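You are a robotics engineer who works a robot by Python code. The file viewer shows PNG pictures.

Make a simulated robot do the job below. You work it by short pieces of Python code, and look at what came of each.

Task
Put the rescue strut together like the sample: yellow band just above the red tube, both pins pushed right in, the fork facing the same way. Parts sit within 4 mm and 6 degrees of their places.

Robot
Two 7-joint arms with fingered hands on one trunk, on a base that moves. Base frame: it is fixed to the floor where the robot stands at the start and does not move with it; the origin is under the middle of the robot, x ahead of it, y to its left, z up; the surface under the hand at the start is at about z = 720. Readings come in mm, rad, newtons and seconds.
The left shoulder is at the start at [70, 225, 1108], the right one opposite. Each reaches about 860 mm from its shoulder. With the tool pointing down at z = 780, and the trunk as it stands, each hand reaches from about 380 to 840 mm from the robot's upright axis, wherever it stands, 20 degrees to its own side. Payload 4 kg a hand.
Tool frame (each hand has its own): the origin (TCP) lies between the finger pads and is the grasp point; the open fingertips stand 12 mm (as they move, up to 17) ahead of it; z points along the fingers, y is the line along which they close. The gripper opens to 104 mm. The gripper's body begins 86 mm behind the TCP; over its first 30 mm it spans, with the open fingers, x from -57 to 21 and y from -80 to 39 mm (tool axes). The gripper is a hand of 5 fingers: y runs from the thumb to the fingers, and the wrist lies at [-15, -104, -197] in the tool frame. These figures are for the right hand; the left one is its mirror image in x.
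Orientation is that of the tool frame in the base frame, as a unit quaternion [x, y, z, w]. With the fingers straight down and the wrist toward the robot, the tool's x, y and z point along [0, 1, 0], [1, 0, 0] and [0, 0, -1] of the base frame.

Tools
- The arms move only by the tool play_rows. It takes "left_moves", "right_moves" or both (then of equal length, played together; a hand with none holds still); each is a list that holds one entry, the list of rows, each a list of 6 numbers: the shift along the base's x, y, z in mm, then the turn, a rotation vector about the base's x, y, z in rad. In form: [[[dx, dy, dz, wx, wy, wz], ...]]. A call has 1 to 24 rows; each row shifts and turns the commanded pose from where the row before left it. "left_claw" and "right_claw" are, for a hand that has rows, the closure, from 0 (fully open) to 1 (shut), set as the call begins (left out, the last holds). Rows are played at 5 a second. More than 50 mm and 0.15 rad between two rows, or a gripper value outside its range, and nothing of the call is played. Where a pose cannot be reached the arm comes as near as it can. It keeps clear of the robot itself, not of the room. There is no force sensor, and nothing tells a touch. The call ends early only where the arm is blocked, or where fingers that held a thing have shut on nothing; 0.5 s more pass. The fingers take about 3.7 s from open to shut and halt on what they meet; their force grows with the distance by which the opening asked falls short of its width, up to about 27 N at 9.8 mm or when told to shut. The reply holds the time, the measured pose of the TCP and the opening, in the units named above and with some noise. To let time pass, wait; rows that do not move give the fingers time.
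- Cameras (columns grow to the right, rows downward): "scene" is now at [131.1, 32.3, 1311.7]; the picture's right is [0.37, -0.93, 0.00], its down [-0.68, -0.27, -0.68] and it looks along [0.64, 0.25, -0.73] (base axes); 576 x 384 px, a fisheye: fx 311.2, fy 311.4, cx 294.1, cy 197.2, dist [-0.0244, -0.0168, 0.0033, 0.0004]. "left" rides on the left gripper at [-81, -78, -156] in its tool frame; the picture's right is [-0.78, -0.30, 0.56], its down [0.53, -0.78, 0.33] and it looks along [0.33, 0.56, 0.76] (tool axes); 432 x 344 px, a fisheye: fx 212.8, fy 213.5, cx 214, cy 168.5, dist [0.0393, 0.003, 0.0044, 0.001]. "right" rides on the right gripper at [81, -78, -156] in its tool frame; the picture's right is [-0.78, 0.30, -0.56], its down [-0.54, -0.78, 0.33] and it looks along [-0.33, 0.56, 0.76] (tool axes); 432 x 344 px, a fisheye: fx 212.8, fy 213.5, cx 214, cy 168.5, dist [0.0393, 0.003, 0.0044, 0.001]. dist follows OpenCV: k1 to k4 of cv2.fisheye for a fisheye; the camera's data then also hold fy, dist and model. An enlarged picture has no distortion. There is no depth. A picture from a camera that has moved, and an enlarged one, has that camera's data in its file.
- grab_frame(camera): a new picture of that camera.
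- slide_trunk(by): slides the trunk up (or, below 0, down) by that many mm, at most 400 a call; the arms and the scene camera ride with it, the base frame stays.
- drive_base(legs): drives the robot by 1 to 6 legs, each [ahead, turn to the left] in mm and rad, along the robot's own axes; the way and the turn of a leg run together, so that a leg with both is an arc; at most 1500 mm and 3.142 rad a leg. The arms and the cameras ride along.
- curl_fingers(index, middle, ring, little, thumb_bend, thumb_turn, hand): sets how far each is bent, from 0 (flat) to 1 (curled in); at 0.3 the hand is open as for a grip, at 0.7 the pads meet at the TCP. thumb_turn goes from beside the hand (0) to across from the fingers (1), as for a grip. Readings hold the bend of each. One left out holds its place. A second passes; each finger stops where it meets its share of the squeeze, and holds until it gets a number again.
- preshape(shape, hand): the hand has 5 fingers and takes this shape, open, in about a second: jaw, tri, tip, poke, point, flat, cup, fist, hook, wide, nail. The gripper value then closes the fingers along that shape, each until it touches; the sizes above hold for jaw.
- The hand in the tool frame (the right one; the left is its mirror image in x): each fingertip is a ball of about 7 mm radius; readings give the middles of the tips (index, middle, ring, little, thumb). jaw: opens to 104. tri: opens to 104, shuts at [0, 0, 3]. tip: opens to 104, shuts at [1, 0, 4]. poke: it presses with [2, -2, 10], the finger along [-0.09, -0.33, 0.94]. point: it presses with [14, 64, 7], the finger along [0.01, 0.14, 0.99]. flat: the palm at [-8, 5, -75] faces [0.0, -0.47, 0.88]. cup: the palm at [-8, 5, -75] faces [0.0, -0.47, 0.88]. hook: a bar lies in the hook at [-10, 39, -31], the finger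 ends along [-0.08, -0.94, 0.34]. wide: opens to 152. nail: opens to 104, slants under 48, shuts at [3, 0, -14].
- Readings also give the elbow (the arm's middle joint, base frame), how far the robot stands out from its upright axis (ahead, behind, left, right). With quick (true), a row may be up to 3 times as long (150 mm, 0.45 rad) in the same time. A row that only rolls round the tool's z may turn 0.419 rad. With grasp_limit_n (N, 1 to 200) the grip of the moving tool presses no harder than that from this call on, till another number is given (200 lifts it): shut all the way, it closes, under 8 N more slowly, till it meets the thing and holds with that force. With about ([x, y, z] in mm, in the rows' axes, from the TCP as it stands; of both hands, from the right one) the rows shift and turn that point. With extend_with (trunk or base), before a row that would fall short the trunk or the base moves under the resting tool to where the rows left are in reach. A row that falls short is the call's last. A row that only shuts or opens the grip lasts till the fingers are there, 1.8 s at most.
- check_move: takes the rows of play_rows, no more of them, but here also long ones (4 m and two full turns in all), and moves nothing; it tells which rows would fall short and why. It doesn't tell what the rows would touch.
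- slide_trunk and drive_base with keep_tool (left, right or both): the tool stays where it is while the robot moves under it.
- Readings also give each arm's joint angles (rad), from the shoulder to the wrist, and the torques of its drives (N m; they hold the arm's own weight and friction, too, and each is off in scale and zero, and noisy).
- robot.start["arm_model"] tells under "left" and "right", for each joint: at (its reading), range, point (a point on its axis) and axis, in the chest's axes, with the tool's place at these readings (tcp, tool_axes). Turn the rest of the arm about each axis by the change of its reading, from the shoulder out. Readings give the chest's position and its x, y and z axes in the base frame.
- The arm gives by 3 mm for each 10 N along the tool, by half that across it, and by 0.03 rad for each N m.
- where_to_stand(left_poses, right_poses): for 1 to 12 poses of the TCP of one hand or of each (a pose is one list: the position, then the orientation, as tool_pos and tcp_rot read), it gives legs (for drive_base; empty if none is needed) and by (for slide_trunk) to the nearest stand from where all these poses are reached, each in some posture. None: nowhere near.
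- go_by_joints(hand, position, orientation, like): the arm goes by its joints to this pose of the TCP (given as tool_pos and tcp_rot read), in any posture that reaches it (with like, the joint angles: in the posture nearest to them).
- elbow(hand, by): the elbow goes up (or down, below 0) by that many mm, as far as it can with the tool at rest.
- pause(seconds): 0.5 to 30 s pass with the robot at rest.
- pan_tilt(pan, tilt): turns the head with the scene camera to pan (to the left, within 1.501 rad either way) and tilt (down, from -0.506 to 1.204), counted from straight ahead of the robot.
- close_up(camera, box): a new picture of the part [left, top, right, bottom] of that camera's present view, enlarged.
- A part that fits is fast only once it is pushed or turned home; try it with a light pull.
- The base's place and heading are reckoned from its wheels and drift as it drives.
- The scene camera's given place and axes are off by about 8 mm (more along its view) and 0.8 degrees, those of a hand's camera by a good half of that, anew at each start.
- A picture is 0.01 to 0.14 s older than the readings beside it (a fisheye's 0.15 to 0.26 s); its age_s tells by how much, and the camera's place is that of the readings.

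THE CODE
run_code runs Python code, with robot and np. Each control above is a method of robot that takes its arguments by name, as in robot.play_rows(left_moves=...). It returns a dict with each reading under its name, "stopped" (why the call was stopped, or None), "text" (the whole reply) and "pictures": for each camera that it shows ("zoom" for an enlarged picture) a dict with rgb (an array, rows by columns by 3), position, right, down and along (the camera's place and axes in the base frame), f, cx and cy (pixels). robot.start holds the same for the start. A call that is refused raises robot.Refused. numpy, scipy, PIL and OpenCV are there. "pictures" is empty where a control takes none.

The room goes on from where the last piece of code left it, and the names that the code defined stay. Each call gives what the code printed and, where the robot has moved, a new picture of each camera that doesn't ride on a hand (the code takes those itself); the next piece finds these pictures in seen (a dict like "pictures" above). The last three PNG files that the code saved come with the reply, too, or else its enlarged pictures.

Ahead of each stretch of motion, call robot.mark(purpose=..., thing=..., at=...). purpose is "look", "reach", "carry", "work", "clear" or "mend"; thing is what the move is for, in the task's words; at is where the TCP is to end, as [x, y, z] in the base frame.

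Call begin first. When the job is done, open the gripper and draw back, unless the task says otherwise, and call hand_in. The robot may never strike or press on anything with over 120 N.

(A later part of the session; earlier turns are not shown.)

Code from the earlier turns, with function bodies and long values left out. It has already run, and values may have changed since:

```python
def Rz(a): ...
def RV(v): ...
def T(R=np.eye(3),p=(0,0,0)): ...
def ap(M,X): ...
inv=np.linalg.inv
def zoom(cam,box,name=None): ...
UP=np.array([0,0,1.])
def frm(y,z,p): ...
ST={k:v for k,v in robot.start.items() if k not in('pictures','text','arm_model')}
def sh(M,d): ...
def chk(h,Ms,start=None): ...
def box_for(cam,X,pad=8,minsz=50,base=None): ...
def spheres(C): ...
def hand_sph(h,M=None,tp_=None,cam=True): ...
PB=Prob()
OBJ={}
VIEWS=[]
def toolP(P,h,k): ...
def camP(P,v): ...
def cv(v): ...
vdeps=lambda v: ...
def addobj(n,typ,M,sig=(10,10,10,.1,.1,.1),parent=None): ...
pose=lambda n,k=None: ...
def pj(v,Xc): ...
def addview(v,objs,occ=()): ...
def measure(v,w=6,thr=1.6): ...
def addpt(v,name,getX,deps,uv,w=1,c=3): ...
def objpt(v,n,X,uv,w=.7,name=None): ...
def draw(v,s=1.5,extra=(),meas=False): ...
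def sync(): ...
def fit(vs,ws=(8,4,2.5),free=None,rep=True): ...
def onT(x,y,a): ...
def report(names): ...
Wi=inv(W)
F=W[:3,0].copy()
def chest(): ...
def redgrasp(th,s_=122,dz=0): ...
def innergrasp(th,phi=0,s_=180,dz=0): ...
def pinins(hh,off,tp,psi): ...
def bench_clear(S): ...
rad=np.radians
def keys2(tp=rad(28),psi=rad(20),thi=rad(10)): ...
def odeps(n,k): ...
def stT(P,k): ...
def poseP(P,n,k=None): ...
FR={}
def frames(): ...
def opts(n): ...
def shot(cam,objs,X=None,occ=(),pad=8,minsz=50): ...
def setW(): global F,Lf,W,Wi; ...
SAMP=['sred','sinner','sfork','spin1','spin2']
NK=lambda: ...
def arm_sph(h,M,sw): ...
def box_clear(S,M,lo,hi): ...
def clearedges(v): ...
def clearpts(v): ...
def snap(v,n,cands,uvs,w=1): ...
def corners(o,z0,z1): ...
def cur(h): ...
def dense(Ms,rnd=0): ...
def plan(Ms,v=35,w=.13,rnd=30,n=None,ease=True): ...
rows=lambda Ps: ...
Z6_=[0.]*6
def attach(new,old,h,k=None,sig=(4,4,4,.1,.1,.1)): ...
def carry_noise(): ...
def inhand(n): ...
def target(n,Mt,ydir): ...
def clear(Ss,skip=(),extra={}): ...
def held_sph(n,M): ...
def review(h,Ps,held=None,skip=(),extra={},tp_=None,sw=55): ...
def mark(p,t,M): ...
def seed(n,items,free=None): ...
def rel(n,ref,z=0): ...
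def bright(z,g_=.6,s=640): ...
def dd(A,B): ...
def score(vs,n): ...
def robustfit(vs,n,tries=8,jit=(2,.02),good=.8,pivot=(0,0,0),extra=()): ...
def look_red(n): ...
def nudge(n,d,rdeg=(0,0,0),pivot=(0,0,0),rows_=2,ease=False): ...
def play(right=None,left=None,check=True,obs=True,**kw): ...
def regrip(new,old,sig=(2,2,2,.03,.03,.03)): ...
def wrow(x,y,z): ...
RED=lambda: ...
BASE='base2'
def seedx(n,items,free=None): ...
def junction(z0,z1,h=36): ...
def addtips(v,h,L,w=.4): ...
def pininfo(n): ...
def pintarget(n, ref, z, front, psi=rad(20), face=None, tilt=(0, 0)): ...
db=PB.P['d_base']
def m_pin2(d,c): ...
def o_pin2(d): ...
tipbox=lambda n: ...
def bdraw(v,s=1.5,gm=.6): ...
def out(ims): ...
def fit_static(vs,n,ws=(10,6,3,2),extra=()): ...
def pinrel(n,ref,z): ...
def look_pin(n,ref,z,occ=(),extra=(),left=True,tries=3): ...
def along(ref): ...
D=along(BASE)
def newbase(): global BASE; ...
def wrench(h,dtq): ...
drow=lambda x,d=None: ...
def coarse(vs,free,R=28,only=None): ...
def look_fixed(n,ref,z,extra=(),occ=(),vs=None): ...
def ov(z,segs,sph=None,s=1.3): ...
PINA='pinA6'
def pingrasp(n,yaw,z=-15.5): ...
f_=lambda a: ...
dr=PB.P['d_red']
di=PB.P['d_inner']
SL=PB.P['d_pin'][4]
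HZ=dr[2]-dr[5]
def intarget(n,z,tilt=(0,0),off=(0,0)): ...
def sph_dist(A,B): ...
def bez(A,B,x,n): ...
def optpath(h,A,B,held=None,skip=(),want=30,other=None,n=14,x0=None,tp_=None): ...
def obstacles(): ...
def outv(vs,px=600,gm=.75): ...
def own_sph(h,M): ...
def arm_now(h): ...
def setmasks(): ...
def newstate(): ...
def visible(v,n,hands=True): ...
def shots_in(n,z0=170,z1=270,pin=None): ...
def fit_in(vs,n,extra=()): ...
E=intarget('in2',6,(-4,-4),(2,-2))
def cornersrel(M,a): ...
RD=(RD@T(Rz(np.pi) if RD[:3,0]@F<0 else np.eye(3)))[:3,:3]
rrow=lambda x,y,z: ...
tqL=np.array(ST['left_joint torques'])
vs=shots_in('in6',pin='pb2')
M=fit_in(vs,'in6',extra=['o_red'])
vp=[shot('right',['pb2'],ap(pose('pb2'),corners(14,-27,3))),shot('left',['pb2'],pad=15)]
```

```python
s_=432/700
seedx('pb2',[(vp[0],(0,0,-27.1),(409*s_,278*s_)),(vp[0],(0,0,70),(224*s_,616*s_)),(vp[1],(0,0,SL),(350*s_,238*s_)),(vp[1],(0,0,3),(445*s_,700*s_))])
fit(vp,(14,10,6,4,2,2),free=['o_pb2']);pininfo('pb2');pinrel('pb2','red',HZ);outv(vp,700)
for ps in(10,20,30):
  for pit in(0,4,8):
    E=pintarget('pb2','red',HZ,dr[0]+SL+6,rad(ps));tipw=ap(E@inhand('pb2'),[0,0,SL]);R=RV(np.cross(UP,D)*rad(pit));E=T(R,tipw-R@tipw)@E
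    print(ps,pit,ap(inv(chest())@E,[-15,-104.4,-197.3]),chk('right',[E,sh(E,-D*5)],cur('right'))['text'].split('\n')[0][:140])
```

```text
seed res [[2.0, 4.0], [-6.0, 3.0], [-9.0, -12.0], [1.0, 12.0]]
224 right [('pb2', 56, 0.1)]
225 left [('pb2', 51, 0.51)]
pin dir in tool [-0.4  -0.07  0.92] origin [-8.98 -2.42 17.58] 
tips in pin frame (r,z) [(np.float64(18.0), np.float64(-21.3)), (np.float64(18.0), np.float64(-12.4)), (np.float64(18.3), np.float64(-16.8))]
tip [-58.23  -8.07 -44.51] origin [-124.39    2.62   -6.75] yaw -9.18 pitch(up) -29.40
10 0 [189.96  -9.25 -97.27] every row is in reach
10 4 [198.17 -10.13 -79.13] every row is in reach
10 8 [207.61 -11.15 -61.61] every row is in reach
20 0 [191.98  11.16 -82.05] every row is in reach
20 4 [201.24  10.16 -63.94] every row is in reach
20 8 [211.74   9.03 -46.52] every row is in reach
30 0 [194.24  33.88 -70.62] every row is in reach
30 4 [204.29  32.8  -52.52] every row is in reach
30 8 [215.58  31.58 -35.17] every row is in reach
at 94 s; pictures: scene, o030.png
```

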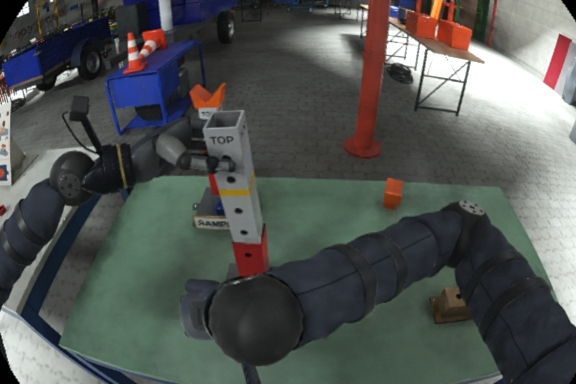

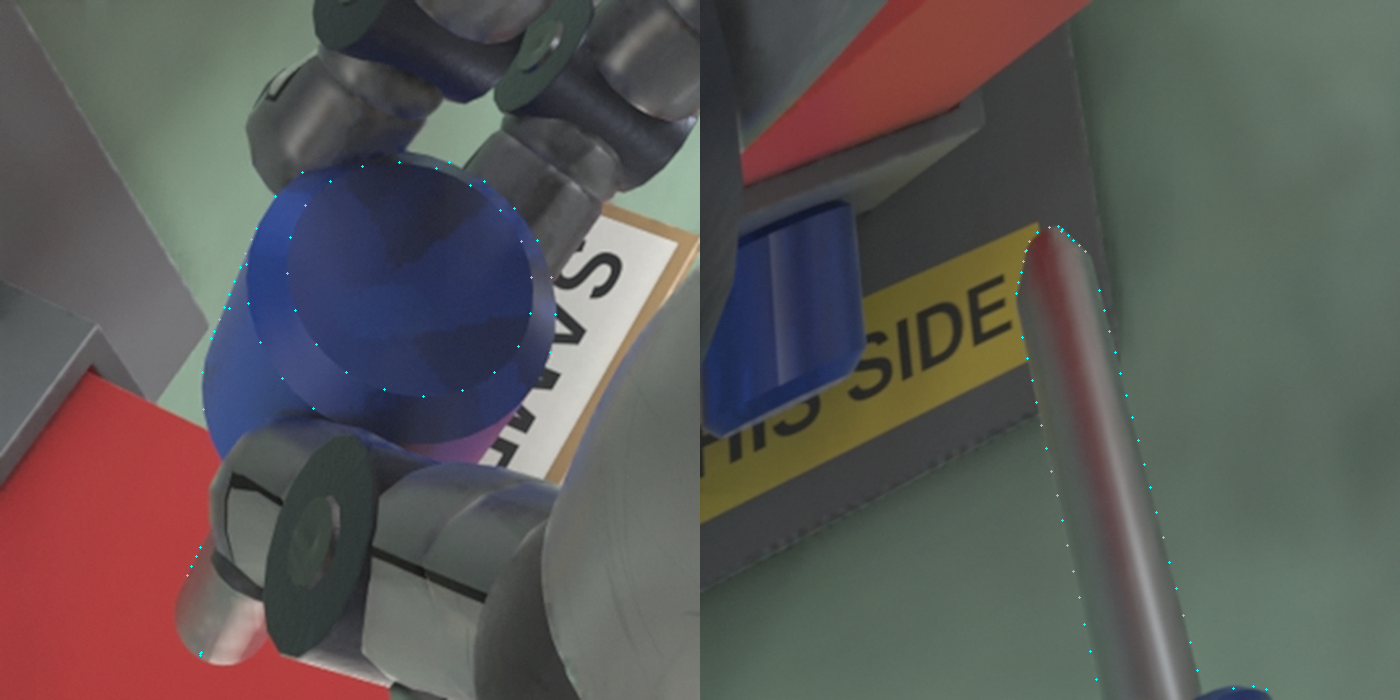

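```python
PSI=rad(20);D=along('red');DEP=dr[5]+di[5];HZ=dr[2]-dr[5]
AL=cur('left');E0=intarget('in6',-7,(-1.6,-2.3));E1=intarget('in6',-13,(-.3,-.5));E1b=intarget('in6',-22);E2=intarget('in6',-DEP+1)
PL=[AL,E0,E1]+plan([E1b,E2],v=15)
AR=cur('right');ER=pintarget('pb2','red',HZ,dr[0]+SL+9,PSI);PR=plan([AR,ER],n=len(PL)-1)
print(clear([held_sph('pb2',M) for M in PR]),clear([hand_sph('left',M) for M in PL]),[round(sph_dist(hand_sph('right',a),hand_sph('left',b))) for a,b in zip(PR,PL)])
play(left=rows(PL),right=rows(PR));print(ST['right_fingertips'],ST['left_fingertips'])
def newred():
    regrip('red','red',(.5,.5,.2,.015,.015,.01))
    for v in VIEWS: PB.blocks.pop((v['id'],'red'),None)
NI=[6,2]
def look_both(base=False):
    global IN,PB2,vs
    o=NI[:];NI[0]+=1;NI[1]+=1;IN='in%d'%NI[0];PB2='pb%d'%NI[1]
    regrip(IN,'in%d'%o[0],(6,6,6,.04,.04,.04));regrip(PB2,'pb%d'%o[1],(3,3,3,.1,.1,.1));ex=newbase()[:1] if base else [];newred()
    J=junction(165,235,32);al=[IN,'red',PB2];X=np.vstack([opts(PB2),junction(170,215,25)])
    vs=[shot('scene',al,X),shot('right',al,J),shot('left',al,X),shot('right',[PB2],ap(pose(PB2),corners(14,-27,3)),occ=['red']),shot('left',[IN],occ=['red']),shot('scene',al,junction(150,325,25)),shot('right',['red',BASE,PINA],occ=al),shot('left',[BASE,PINA],occ=al),shot('scene',['fork0']),shot('scene',al,J)];vs=[v for v in vs if v]
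    fr=NK()+['o_'+IN,'o_'+PB2,'o_red']+ex;coarse(vs,fr);fit(vs,(12,10,8,6,4,3,2,2),free=fr,rep=False)
    print('scores',[round(score(vs,n),2) for n in al]);rel(IN,'red',dr[2]-DEP);rel('red',BASE,db[5]);pininfo(PB2);pinrel(PB2,'red',HZ);outv(vs[:3]);outv(vs[3:6])
look_both()
```

```text
{'red': [32, 30, 26, 23, 20, 18, 15, 13, 11, 10, 9, 9]} {'red': [120, 116, 109, 100, 93, 80, 67, 54, 41, 28, 18, 14]} [122, 126, 130, 130, 130, 127, 125, 123, 122, 120, 114, 111]
left W [ -8.21  -9.   272.15] open 32.7 q [ 0.8   0.99 -0.9   2.04  1.74 -0.42  0.89] elbow [-293.  422.  263.] tq [12.98, 4.24, 7.66, 4.01, 0.39, 1.3, 0.05] chest z 1106.7
right W [-138.87    5.    183.05] open 15.9 q [ 1.41  0.04 -1.81  2.37  0.28 -1.77  0.14] elbow [-101. -285.  332.] tq [9.4, -1.05, 5.9, 1.74, -0.93, 0.0, 0.17] chest z 1106.7
[[8.6, 12.2, 2.9], [-9.7, 13.9, 4.0], [-25.3, -5.8, -65.9], [-37.1, -7.0, -69.9], [-1.4, -20.8, 1.2]] [[-6.1, 24.3, 3.2], [11.3, 23.4, 4.4], [26.8, 21.3, 0.7], [43.1, 21.5, -11.5], [0.1, -28.1, 3.8]]
scores [np.float64(0.86), np.float64(0.65), np.float64(0.42)]
in7 in red pos [-0.2   0.53 -1.45] rot deg [ 0.35 -0.13 -0.12]
red in base126 pos [-0.09 -0.26 -0.32] rot deg [ 0.01 -0.18  0.84]
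pin dir in tool [-0.39 -0.04  0.92] origin [-9.82 -3.51 17.77] 
tips in pin frame (r,z) [(np.float64(18.6), np.float64(-21.5)), (np.float64(17.7), np.float64(-13.4)), (np.float64(18.1), np.float64(-17.8))]
tip [-32.31   0.26  -0.33] origin [-109.22   -0.51    1.01] yaw 0.58 pitch(up) -1.00
at 97 s; pictures: scene, o031.png, o032.png
```

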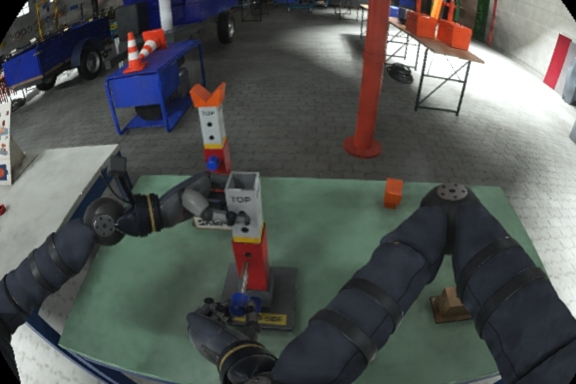

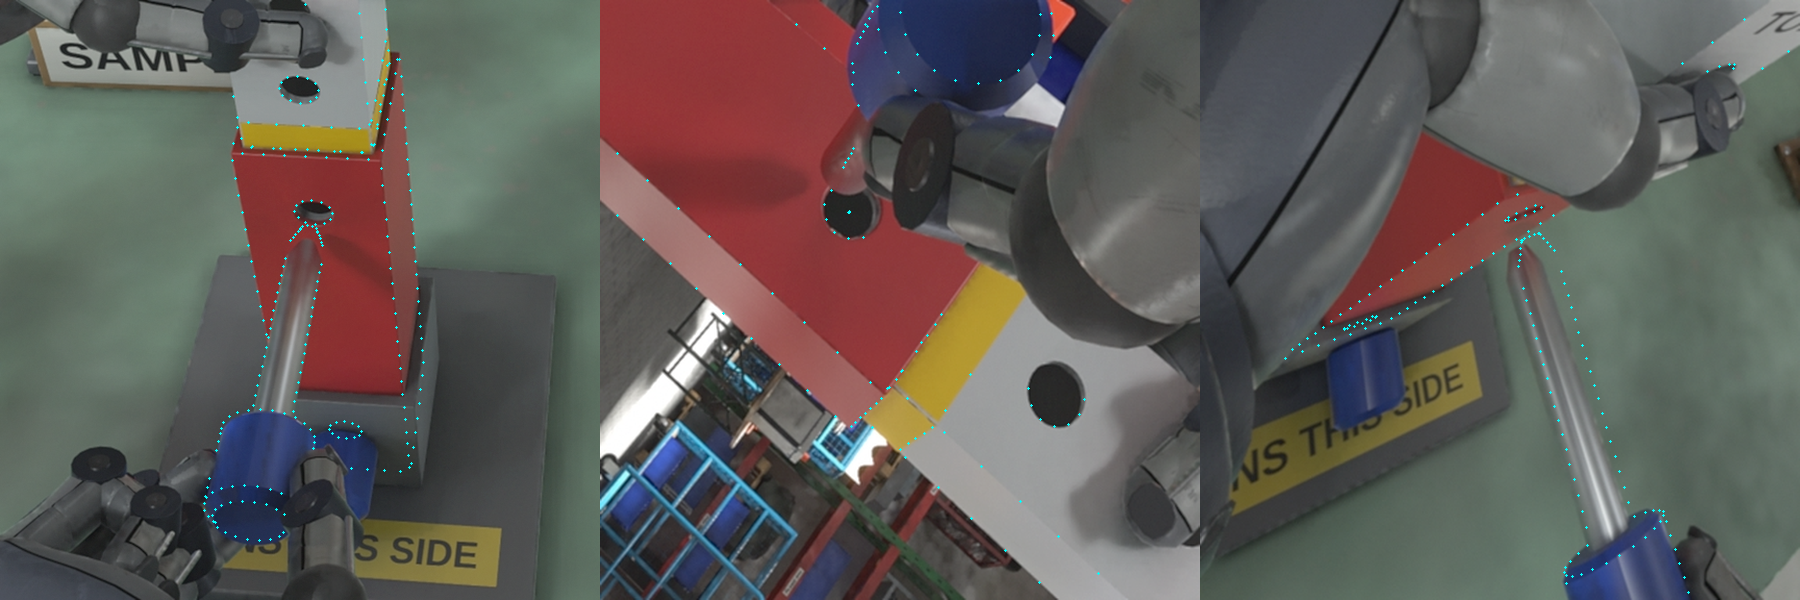

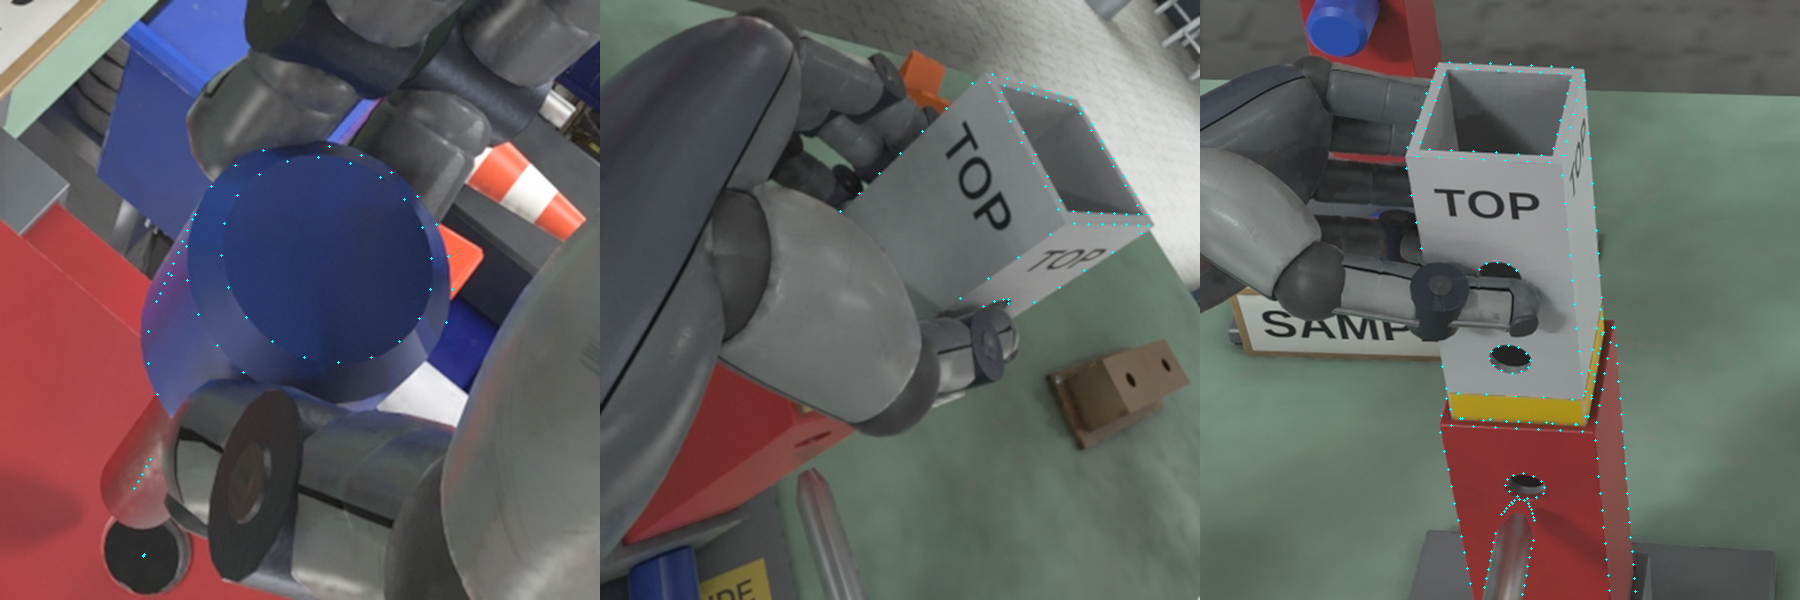

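```python
for v in vs:
    if BASE not in v['objs']: v['occ']+= [BASE,PINA]
def refit_pin(items):
    seedx(PB2,items);fr=NK()+['o_'+IN,'o_'+PB2,'o_red'];fit(vs,(5,4,3,2,2),free=fr,rep=False)
    print('scores',[round(score(vs,n),2) for n in(IN,'red',PB2)]);rel(IN,'red',dr[2]-DEP);rel('red',BASE,db[5]);pininfo(PB2);pinrel(PB2,'red',HZ);outv(vs[:3])
refit_pin([(vs[2],(0,0,SL),np.array((320,253))*.72),(vs[0],(0,0,SL),np.array((309,242))*.96),(vs[3],(0,0,-27.1),np.array((329,258))*.72),(vs[3],(0,0,69.6),np.array((143,487))*.72),(vs[0],(0,0,-27.1),np.array((250,521))*.96)])
def holezoom():
    hx=ap(pose('red'),[(25*np.sign(-pose('red')[:3,0]@F),0,HZ)]);ims=[]
    for c in('right','scene'):
        z=zoom(c,box_for(c,hx,0,28,FR[c]));ims.append(bright(z,.6,600))
    out(ims)
holezoom()
```

```text
seed res [[-1.0, -4.0], [-2.0, 1.0], [1.0, -0.0], [-1.0, 1.0], [1.0, 2.0]]
scores [np.float64(0.86), np.float64(0.78), np.float64(0.87)]
in7 in red pos [-0.16  0.58 -1.44] rot deg [ 0.38 -0.18 -0.14]
red in base126 pos [-0.18 -0.22 -0.31] rot deg [ 0.   -0.15  0.83]
pin dir in tool [-0.34 -0.01  0.94] origin [-8.27 -2.7  17.73] 
tips in pin frame (r,z) [(np.float64(18.3), np.float64(-19.8)), (np.float64(17.6), np.float64(-12.5)), (np.float64(18.2), np.float64(-17.8))]
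tip [-33.28   1.71  -6.62] origin [-109.94   -0.27   -0.6 ] yaw 1.49 pitch(up) -4.49
at 97 s; pictures: o033.png, o034.png
```

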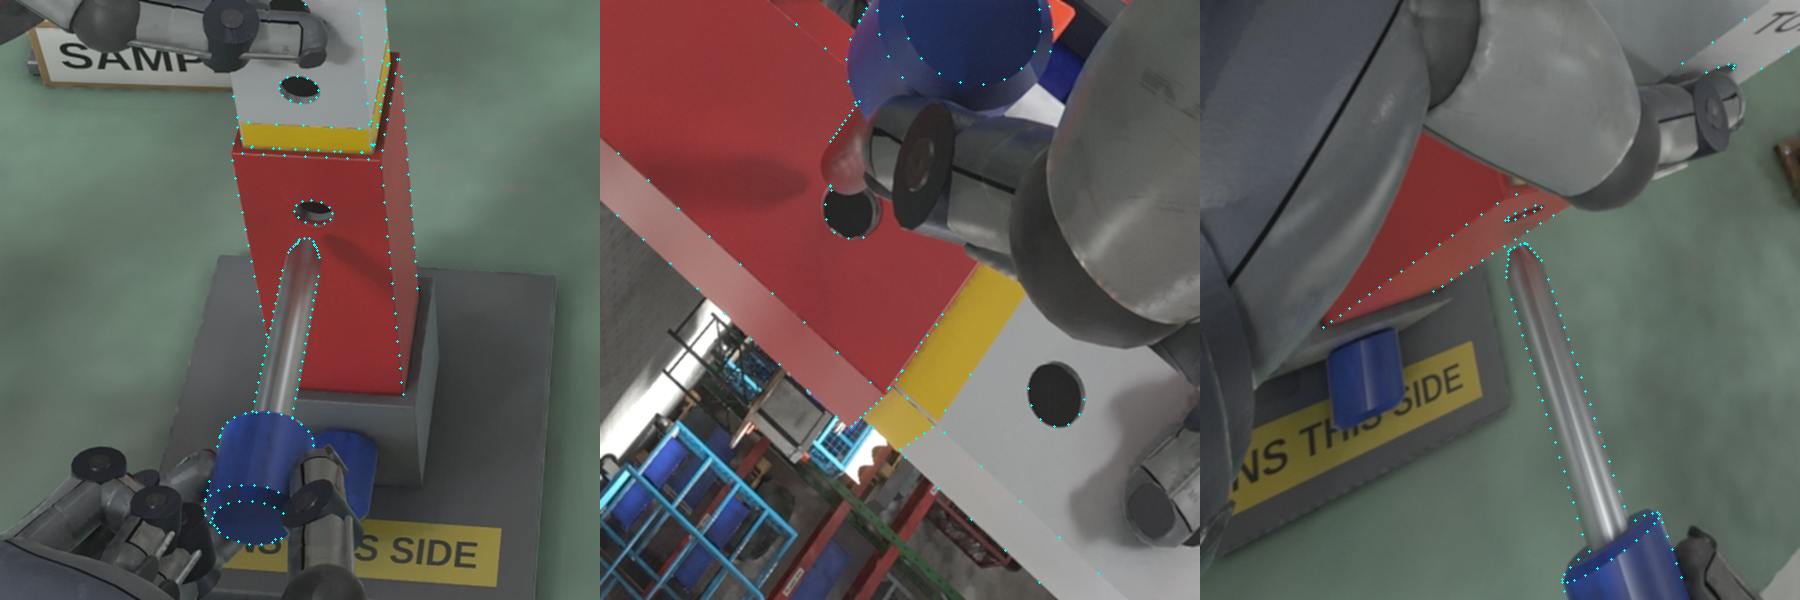

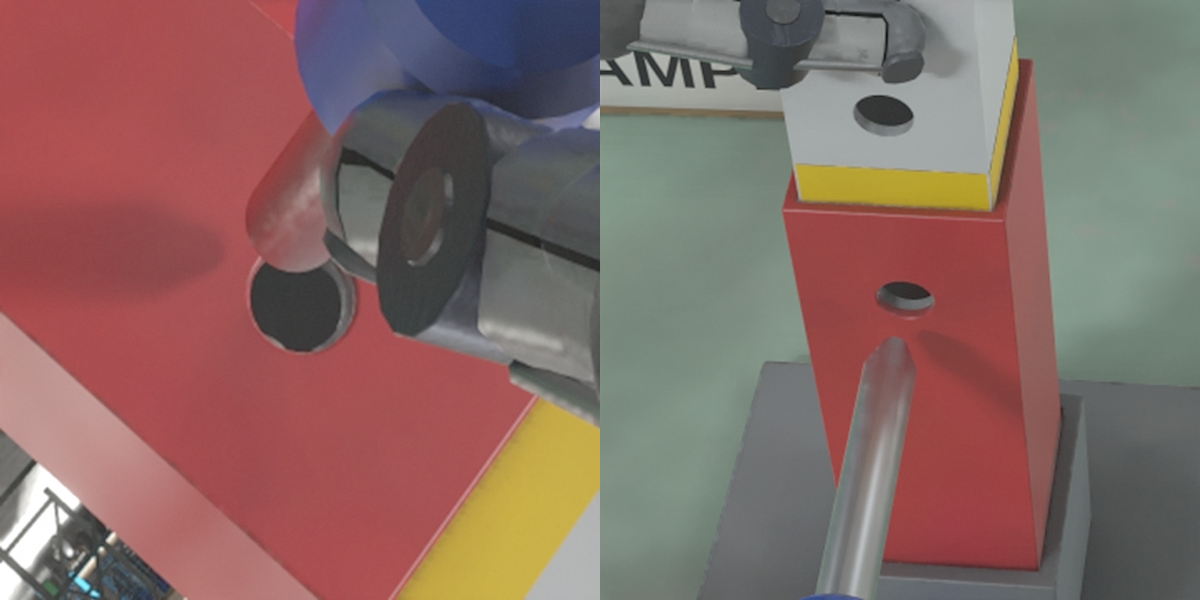

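```python
def pitchup(E,n,deg):
    p=ap(E@inhand(n),[0,0,-16]);R=RV(-np.cross(UP,D)*rad(deg));return T(R,p-R@p)@E
HZ=dr[2]-29.7;DEP=29.7+di[5]
ER=pitchup(pintarget(PB2,'red',HZ,dr[0]+SL+2,PSI),PB2,.8)
play(right=rows(plan([cur('right'),ER],n=2,ease=False)),left=[[0,0,1.,0,0,0],Z6_]);carry_noise()
def look_both(base=False):
    global IN,PB2,vs
    o=NI[:];NI[0]+=1;NI[1]+=1;IN='in%d'%NI[0];PB2='pb%d'%NI[1]
    regrip(IN,'in%d'%o[0],(6,6,6,.04,.04,.04));regrip(PB2,'pb%d'%o[1],(3,3,3,.1,.1,.1));ex=newbase()[:1] if base else [];OBJ[PINA]['parent']=BASE;newred()
    J=junction(165,235,32);al=[IN,'red',PB2];X=np.vstack([opts(PB2),junction(170,215,25)]);oc=[BASE,PINA]
    vs=[shot('scene',al,X,occ=oc),shot('right',al,J,occ=oc),shot('left',al,X,occ=oc),shot('right',[PB2],ap(pose(PB2),corners(14,-27,3)),occ=['red']),shot('left',[IN],occ=['red']),shot('scene',al,junction(150,325,25),occ=oc),shot('right',['red',BASE,PINA],occ=al),shot('left',[BASE,PINA],occ=al),shot('scene',[BASE,PINA],occ=al),shot('scene',SAMP,occ=al+['sbase'])];vs=[v for v in vs if v]
    fr=NK()+['o_'+IN,'o_'+PB2,'o_red']+ex;coarse(vs,fr);fit(vs,(10,6,4,3,2),free=fr,rep=False)
    if score(vs,PB2)<.75:
        x0=PB.P['o_'+PB2].copy();best=(score(vs,PB2),x0);pv=[v for v in vs if PB2 in v['objs']]
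        for a,b in[(0,0)]+[(a,b) for a in(-.035,0,.035) for b in(-.07,-.035,0,.035,.07)]:
            w=np.array([a,b,0]);PB.P['o_'+PB2][:]=np.r_[np.cross(w,OBJ[PB2]['M'][:3,3]),w];fit(pv,(12,8,5,3,2),free=['o_'+PB2],rep=False);s=score(vs,PB2)
            if s>best[0]: best=(s,PB.P['o_'+PB2].copy())
            if s>.8: break
        PB.P['o_'+PB2][:]=best[1]
    fit(vs,(4,3,2,2),free=fr,rep=False)
    print('scores',[round(float(score(vs,n)),2) for n in al+[BASE]]);rel(IN,'red',dr[2]-DEP);rel('red',BASE,db[5]);pininfo(PB2);pinrel(PB2,'red',HZ);outv(vs[:3])
look_both()
```

```text
left W [-10.03  -9.2  273.15] open 32.8 q [ 0.79  0.99 -0.89  2.04  1.74 -0.42  0.88] elbow [-293.  424.  264.] tq [12.49, 4.56, 7.77, 4.36, 0.42, 1.53, 0.06] chest z 1106.6
right W [-131.38    4.2   182.05] open 15.9 q [ 1.41  0.   -1.89  2.35  0.18 -1.83  0.16] elbow [-106. -272.  331.] tq [9.07, -2.36, 5.55, 2.15, -0.83, -0.17, 0.09] chest z 1106.6
scores [0.9, 0.83, 0.81, 0.72]
in8 in red pos [-0.51  0.7  -0.7 ] rot deg [ 0.1  -0.05 -0.16]
red in base126 pos [ 0.12 -0.17 -0.31] rot deg [ 0.02 -0.12  0.87]
pin dir in tool [-0.34 -0.03  0.94] origin [-7.21 -3.44 17.89] 
tips in pin frame (r,z) [(np.float64(18.5), np.float64(-18.7)), (np.float64(17.0), np.float64(-14.0)), (np.float64(18.0), np.float64(-16.9))]
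tip [-27.78  -3.32   1.29] origin [-104.66   -1.68   -0.43] yaw -1.22 pitch(up) 1.28
at 98 s; pictures: scene, o035.png
```

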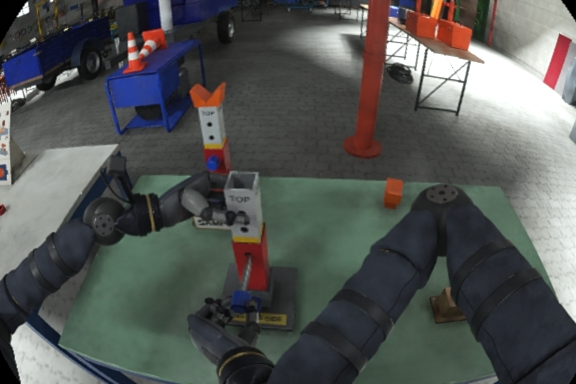

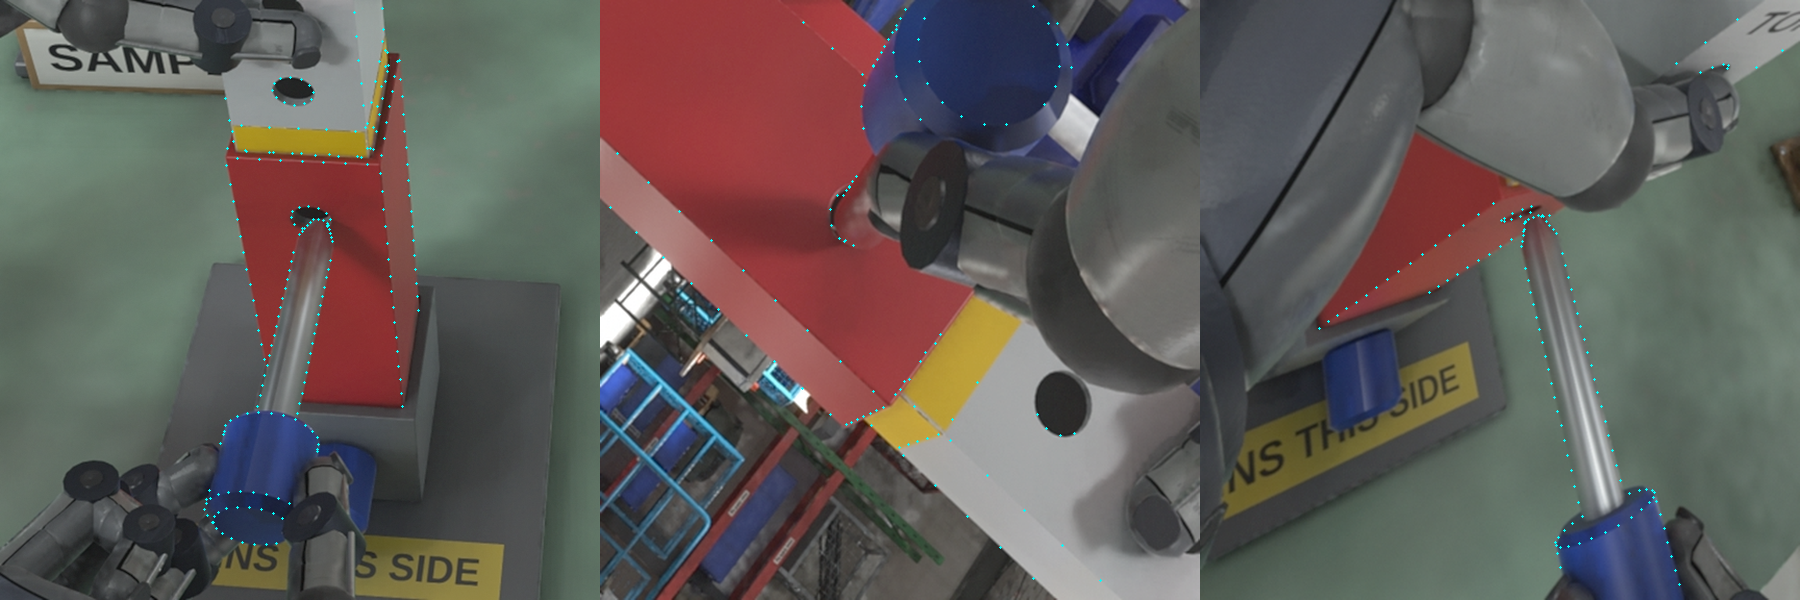

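```python
RD=pose('red');RD=(RD@T(Rz(np.pi) if RD[:3,0]@F<0 else np.eye(3)))[:3,:3];D=RD[:,0].copy()
mark('work','second pin',sh(cur('right'),D*78))
tq0=np.array(ST['right_joint torques'])
play(right=[rrow(.5,3.5,-.8),rrow(3.5,0,0),rrow(6,0,0)]);carry_noise();print(wrench('right',np.array(ST['right_joint torques'])-tq0))
look_both()
```

```text
right W [-121.8     6.53  181.55] open 15.9 q [ 1.43  0.02 -1.88  2.32  0.19 -1.78  0.15] elbow [-102. -280.  335.] tq [9.86, -1.9, 5.76, 1.44, -0.92, -0.13, 0.04] chest z 1106.6
[ 3.06  0.6   0.55 -0.07  0.33  0.15]
scores [0.88, 0.78, 0.87, 0.74]
in9 in red pos [-0.51  0.61 -0.59] rot deg [ 0.13 -0.23 -0.21]
red in base126 pos [-0.05 -0.19 -0.3 ] rot deg [ 0.   -0.01  0.93]
pin dir in tool [-0.34 -0.02  0.94] origin [-7.23 -3.43 17.73] 
tips in pin frame (r,z) [(np.float64(18.7), np.float64(-18.4)), (np.float64(18.2), np.float64(-14.6)), (np.float64(18.0), np.float64(-15.1))]
tip [-16.8    0.21  -0.35] origin [-93.7    1.64  -1.73] yaw -1.07 pitch(up) 1.02
at 99 s; pictures: scene, o036.png
```

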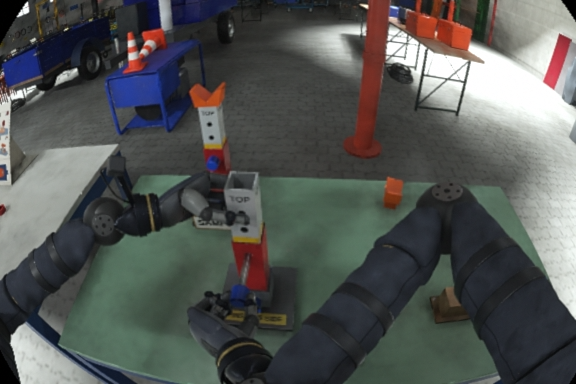

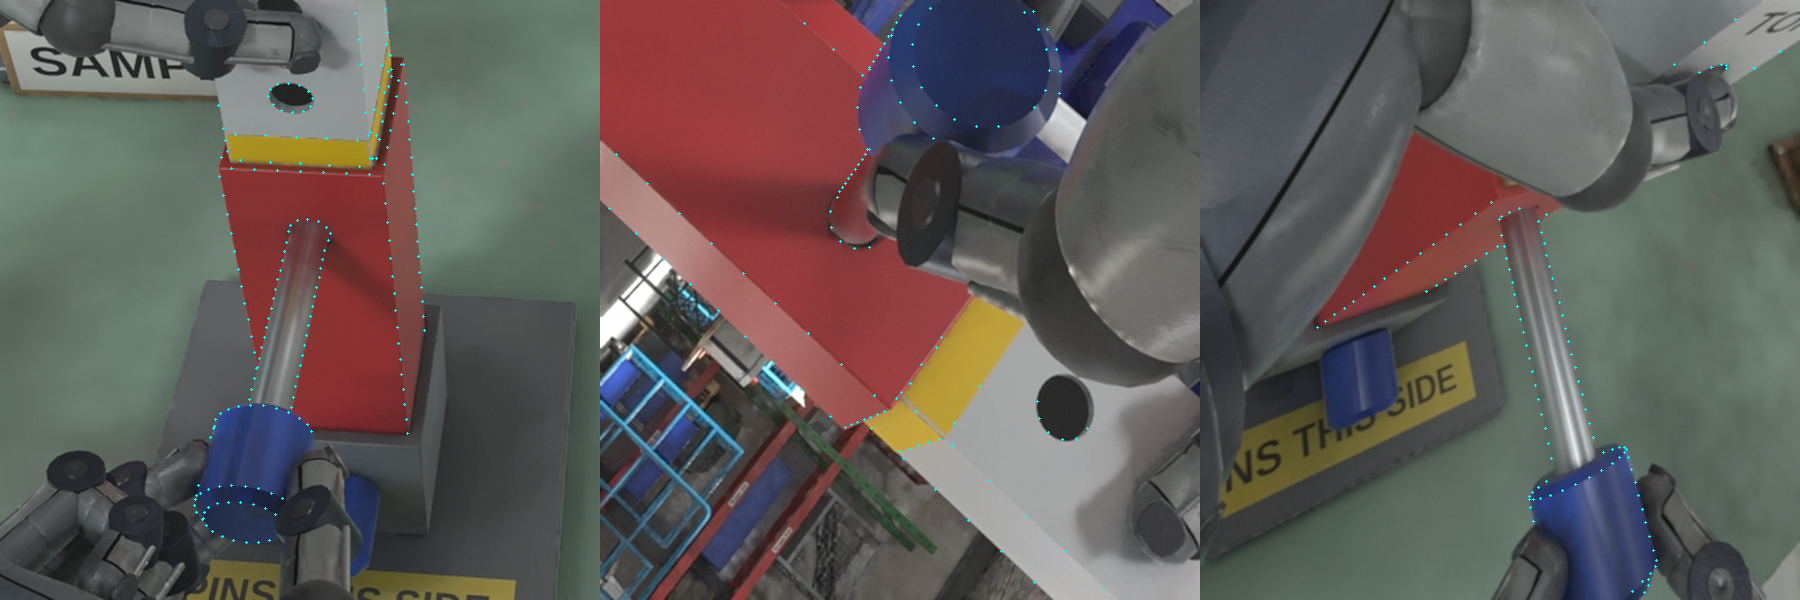

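```python
E=sh(pintarget(PB2,'red',HZ-.4,88,PSI),RD[:,1]*.3);print(dd(cur('right'),E))
Ps=[cur('right')]+[sh(E,D*x) for x in(0,8,17,24)]
print(sph_dist(hand_sph('left',cur('left')),hand_sph('right',sh(E,D*61))))
play(right=rows(Ps));carry_noise();print(wrench('right',np.array(ST['right_joint torques'])-tq0))
look_both()
```

```text
[ 5.47 -2.11  1.67  0.15  1.01  1.07]
49.698382631268174
right W [-91.04   3.22 182.15] open 15.9 q [ 1.46  0.1  -1.87  2.3   0.2  -1.65  0.12] elbow [-102. -308.  348.] tq [10.42, -1.66, 6.05, 2.14, -0.99, -0.14, 0.15] chest z 1109.7
[ 2.55 -2.43  2.66  0.25  0.66  0.63]
scores [0.85, 0.78, 0.8, 0.68]
in10 in red pos [-0.43  0.67 -0.87] rot deg [ 0.09 -0.15 -0.14]
red in base126 pos [-0.03 -0.07 -0.29] rot deg [ 0.05 -0.05  0.9 ]
pin dir in tool [-0.33 -0.02  0.94] origin [-6.83 -3.59 17.21] 
tips in pin frame (r,z) [(np.float64(18.8), np.float64(-17.7)), (np.float64(18.5), np.float64(-13.9)), (np.float64(17.8), np.float64(-14.6))]
tip [ 7.44 -0.15  0.15] origin [-69.48  -0.     0.05] yaw -0.11 pitch(up) 0.07
at 100 s; pictures: scene, o037.png
```

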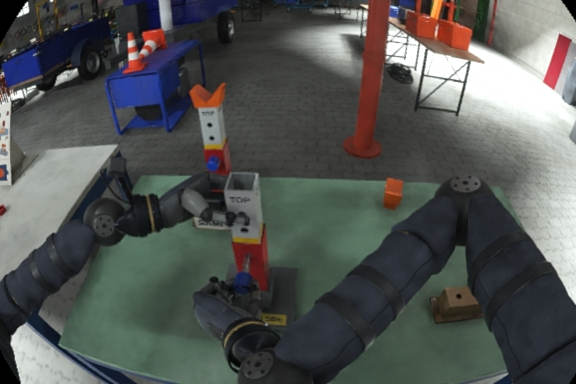

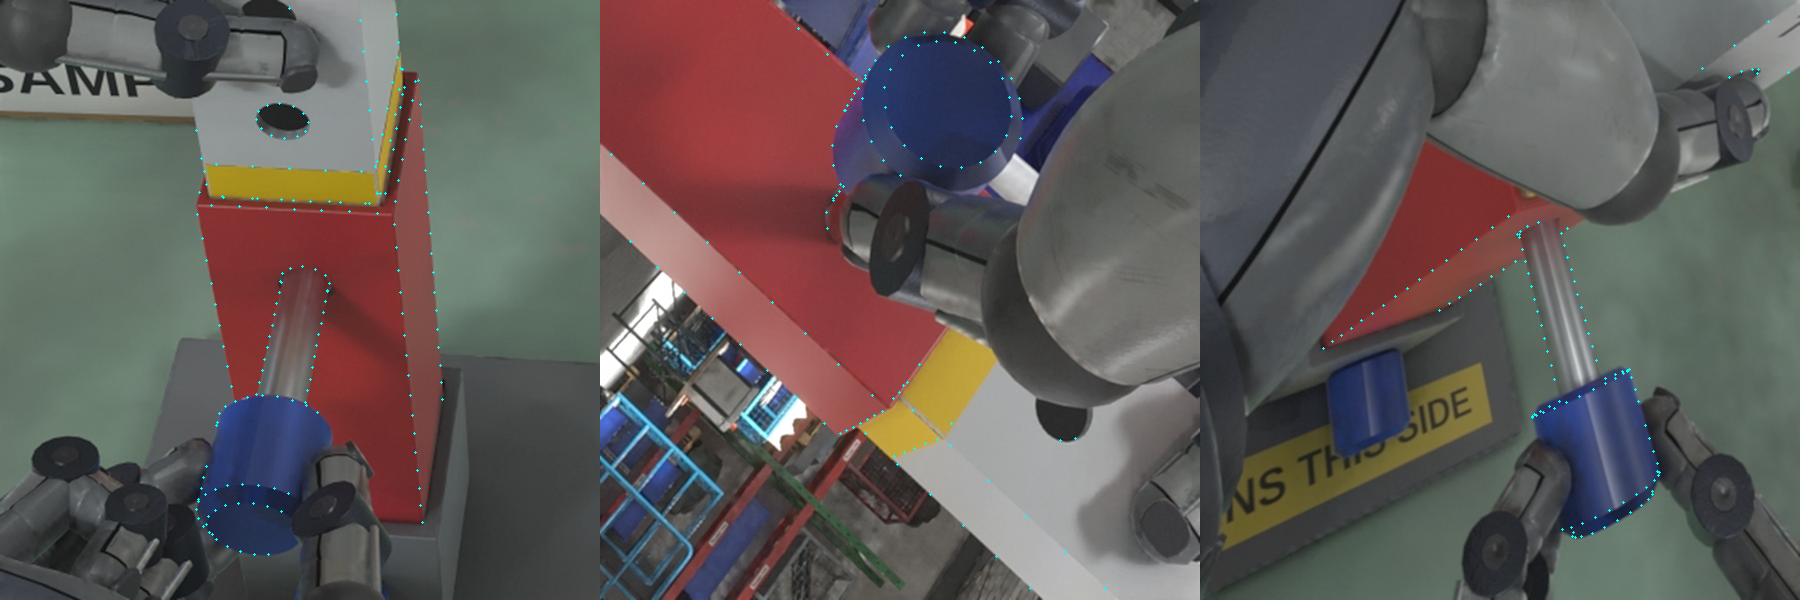

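```python
BASE1=pose(BASE).copy();tq0=np.array(ST['right_joint torques'])
play(right=[drow(x) for x in(8,6,6,9,9,6,3.5)]);carry_noise();print(wrench('right',np.array(ST['right_joint torques'])-tq0))
look_both(base=True);print('base moved',dd(BASE1,pose(BASE)))
```

```text
right W [-52.26  -0.9  183.95] open 16.1 q [ 1.49  0.19 -1.86  2.23  0.23 -1.49  0.08] elbow [-101. -332.  359.] tq [13.36, 2.77, 7.0, -3.82, -1.8, -1.53, -0.13] chest z 1107.9
[16.17  1.72  0.66 -0.45  0.65 -0.29]
scores [0.88, 0.83, 0.83, 0.72]
in11 in red pos [ 0.62  0.6  -0.1 ] rot deg [ 0.04 -0.54 -0.05]
red in base139 pos [ 0.32  0.08 -0.28] rot deg [0.02 0.27 0.83]
pin dir in tool [-0.33 -0.03  0.94] origin [-6.89 -3.65 17.08] 
tips in pin frame (r,z) [(np.float64(18.9), np.float64(-17.7)), (np.float64(18.3), np.float64(-14.0)), (np.float64(17.9), np.float64(-14.3))]
tip [49.97  0.31  0.34] origin [-26.95   0.33   0.42] yaw -0.02 pitch(up) -0.05
base moved [ 0.13  0.22  0.01 -0.02 -0.06 -0.02]
at 102 s; pictures: scene, o038.png
```

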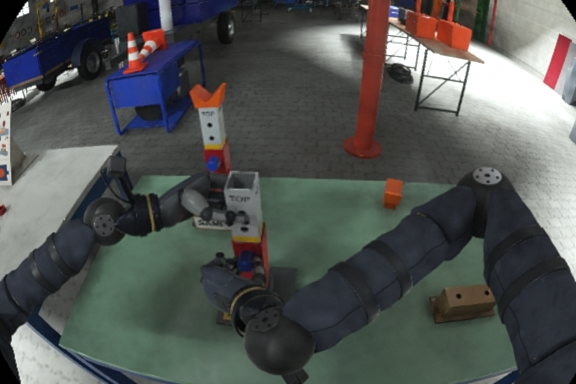

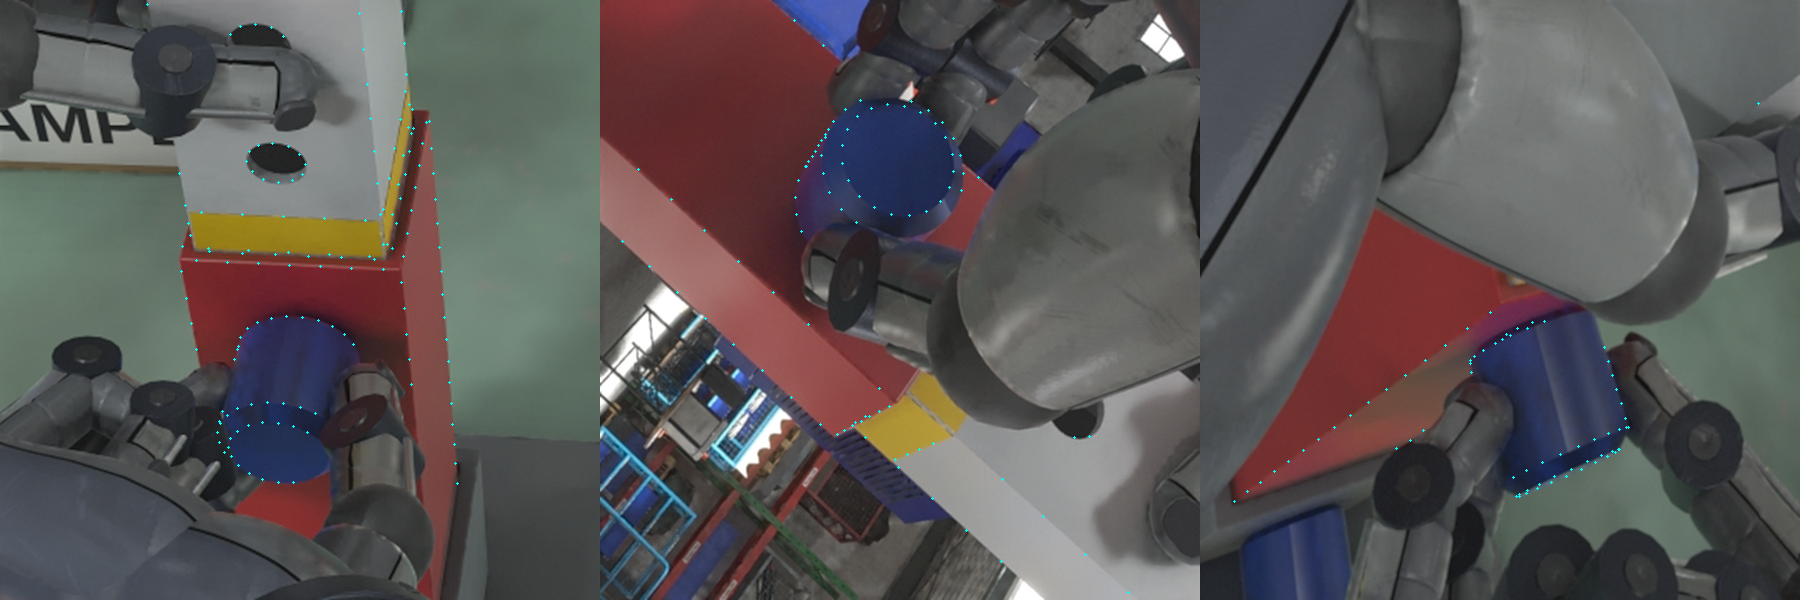

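```python
mark('clear','second pin',sh(cur('right'),-D*45))
addobj('pinB','pin',inv(pose('red'))@pose(PB2),(3,.5,.5,.01,.01,.01),'red');PINB='pinB'
play(right=[drow(-3.5),Z6_,Z6_,drow(-2)],right_claw=.35);carry_noise()
regrip('in20',IN);IN='in20';newred()
vs,M=look_fixed('pinB','red',HZ,extra=['o_red','o_in20'],occ=[IN])
_ob4=obstacles
def obstacles():
    o=_ob4();o['pinB']=(pose(PINB),(-14,-14,-27),(14,14,3));o['in']=(pose(IN),(-22,-22,100),(22,22,221));return o
def forkgrasp(z=62):
    M=pose('fork0');y=M[:3,0]*np.sign(M[:3,0]@F);return frm(y,-UP,M[:3,3]+UP*z)
GF=forkgrasp();A=cur('right');b=sh(A,-D*42);top=sh(GF,UP*55-F*5)
tpo=np.array(ST['right_fingertips']);tpo[[0,1,4],1]=[59,59,-59]
LS=hand_sph('left',cur('left'))
BR=optpath('right',b,top,want=45,other=LS,n=20,tp_=tpo)
PR=plan([A]+BR+[GF],v=42,w=.143,rnd=20)
review('right',PR,tp_=tpo,sw=80);print([round(sph_dist(hand_sph('right',M,tpo),LS)) for M in PR]);print([ap(Wi,M[:3,3]).round().tolist() for M in PR[::2]])
```

```text
right W [-50.97   0.07 181.35] open 65.4 q [ 1.49  0.18 -1.86  2.22  0.22 -1.49  0.08] elbow [-104. -333.  358.] tq [10.45, -1.78, 6.19, 1.1, -0.8, -0.11, 0.2] chest z 1108.3
276 right [('pinB', 74, 0.17)]
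277 scene [('pinB', 63, 0.34), ('red', 39, 0.24), ('in20', 40, 0.37)]
278 left [('pinB', 56, 0.43), ('base139', 21, 0.47), ('red', 14, 0.28), ('in20', 1, 0.51)]
279 scene [('pinB', 69, 0.28), ('base139', 3, 0.19), ('red', 45, 0.39), ('in20', 119, 0.19)]
280 right [('pinB', 69, 0.34), ('base139', 85, 0.24), ('red', 33, 0.16), ('in20', 27, 0.13)]
tip [49.8  -0.15 -0.08] origin [-27.12   0.02  -0.26] yaw -0.13 pitch(up) 0.14
tips in pin frame (r,z) [(43.8, -15.5), (45.1, -9.4), (39.3, -11.4)] PC [ -0.61   3.43 -12.07]
21 rows
hand {'socket': [77, 83, 80, 71, 58, 44, 45, 58, 76, 99, 122, 148, 157, 169, 186, 209, 240, 277, 314, 341, 328, 322], 'fork': [431, 449, 460, 455, 448, 436, 416, 380, 342, 301, 259, 217, 175, 136, 101, 73, 58, 54, 47, 29, 14, 8], 'red': [23, 39, 55, 57, 54, 47, 51, 60, 70, 81, 102, 115, 99, 100, 112, 135, 172, 214, 259, 296, 295, 295], 'pinA': [96, 96, 79, 58, 48, 43, 54, 73, 96, 122, 151, 170, 178, 194, 218, 251, 289, 330, 370, 398, 387, 381], 'pinB': [19, 29, 39, 48, 56, 57, 48, 56, 79, 97, 117, 105, 101, 111, 134, 170, 213, 259, 305, 341, 339, 339], 'in': [27, 43, 77, 94, 95, 90, 75, 70, 81, 99, 114, 120, 103, 103, 112, 134, 169, 211, 256, 295, 298, 299]}
arm {}
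every row is in reach
[46, 66, 93, 108, 115, 114, 110, 111, 121, 135, 140, 140, 123, 120, 121, 138, 170, 210, 254, 293, 298, 300]
[[-51.0, 0.0, 182.0], [-105.0, -14.0, 164.0], [-122.0, -67.0, 124.0], [-108.0, -120.0, 103.0], [-68.0, -169.0, 99.0], [-11.0, -213.0, 106.0], [55.0, -253.0, 118.0], [125.0, -290.0, 130.0], [195.0, -325.0, 135.0], [257.0, -357.0, 127.0], [284.0, -371.0, 77.0]]
at 103 s; pictures: scene, o039.png
```

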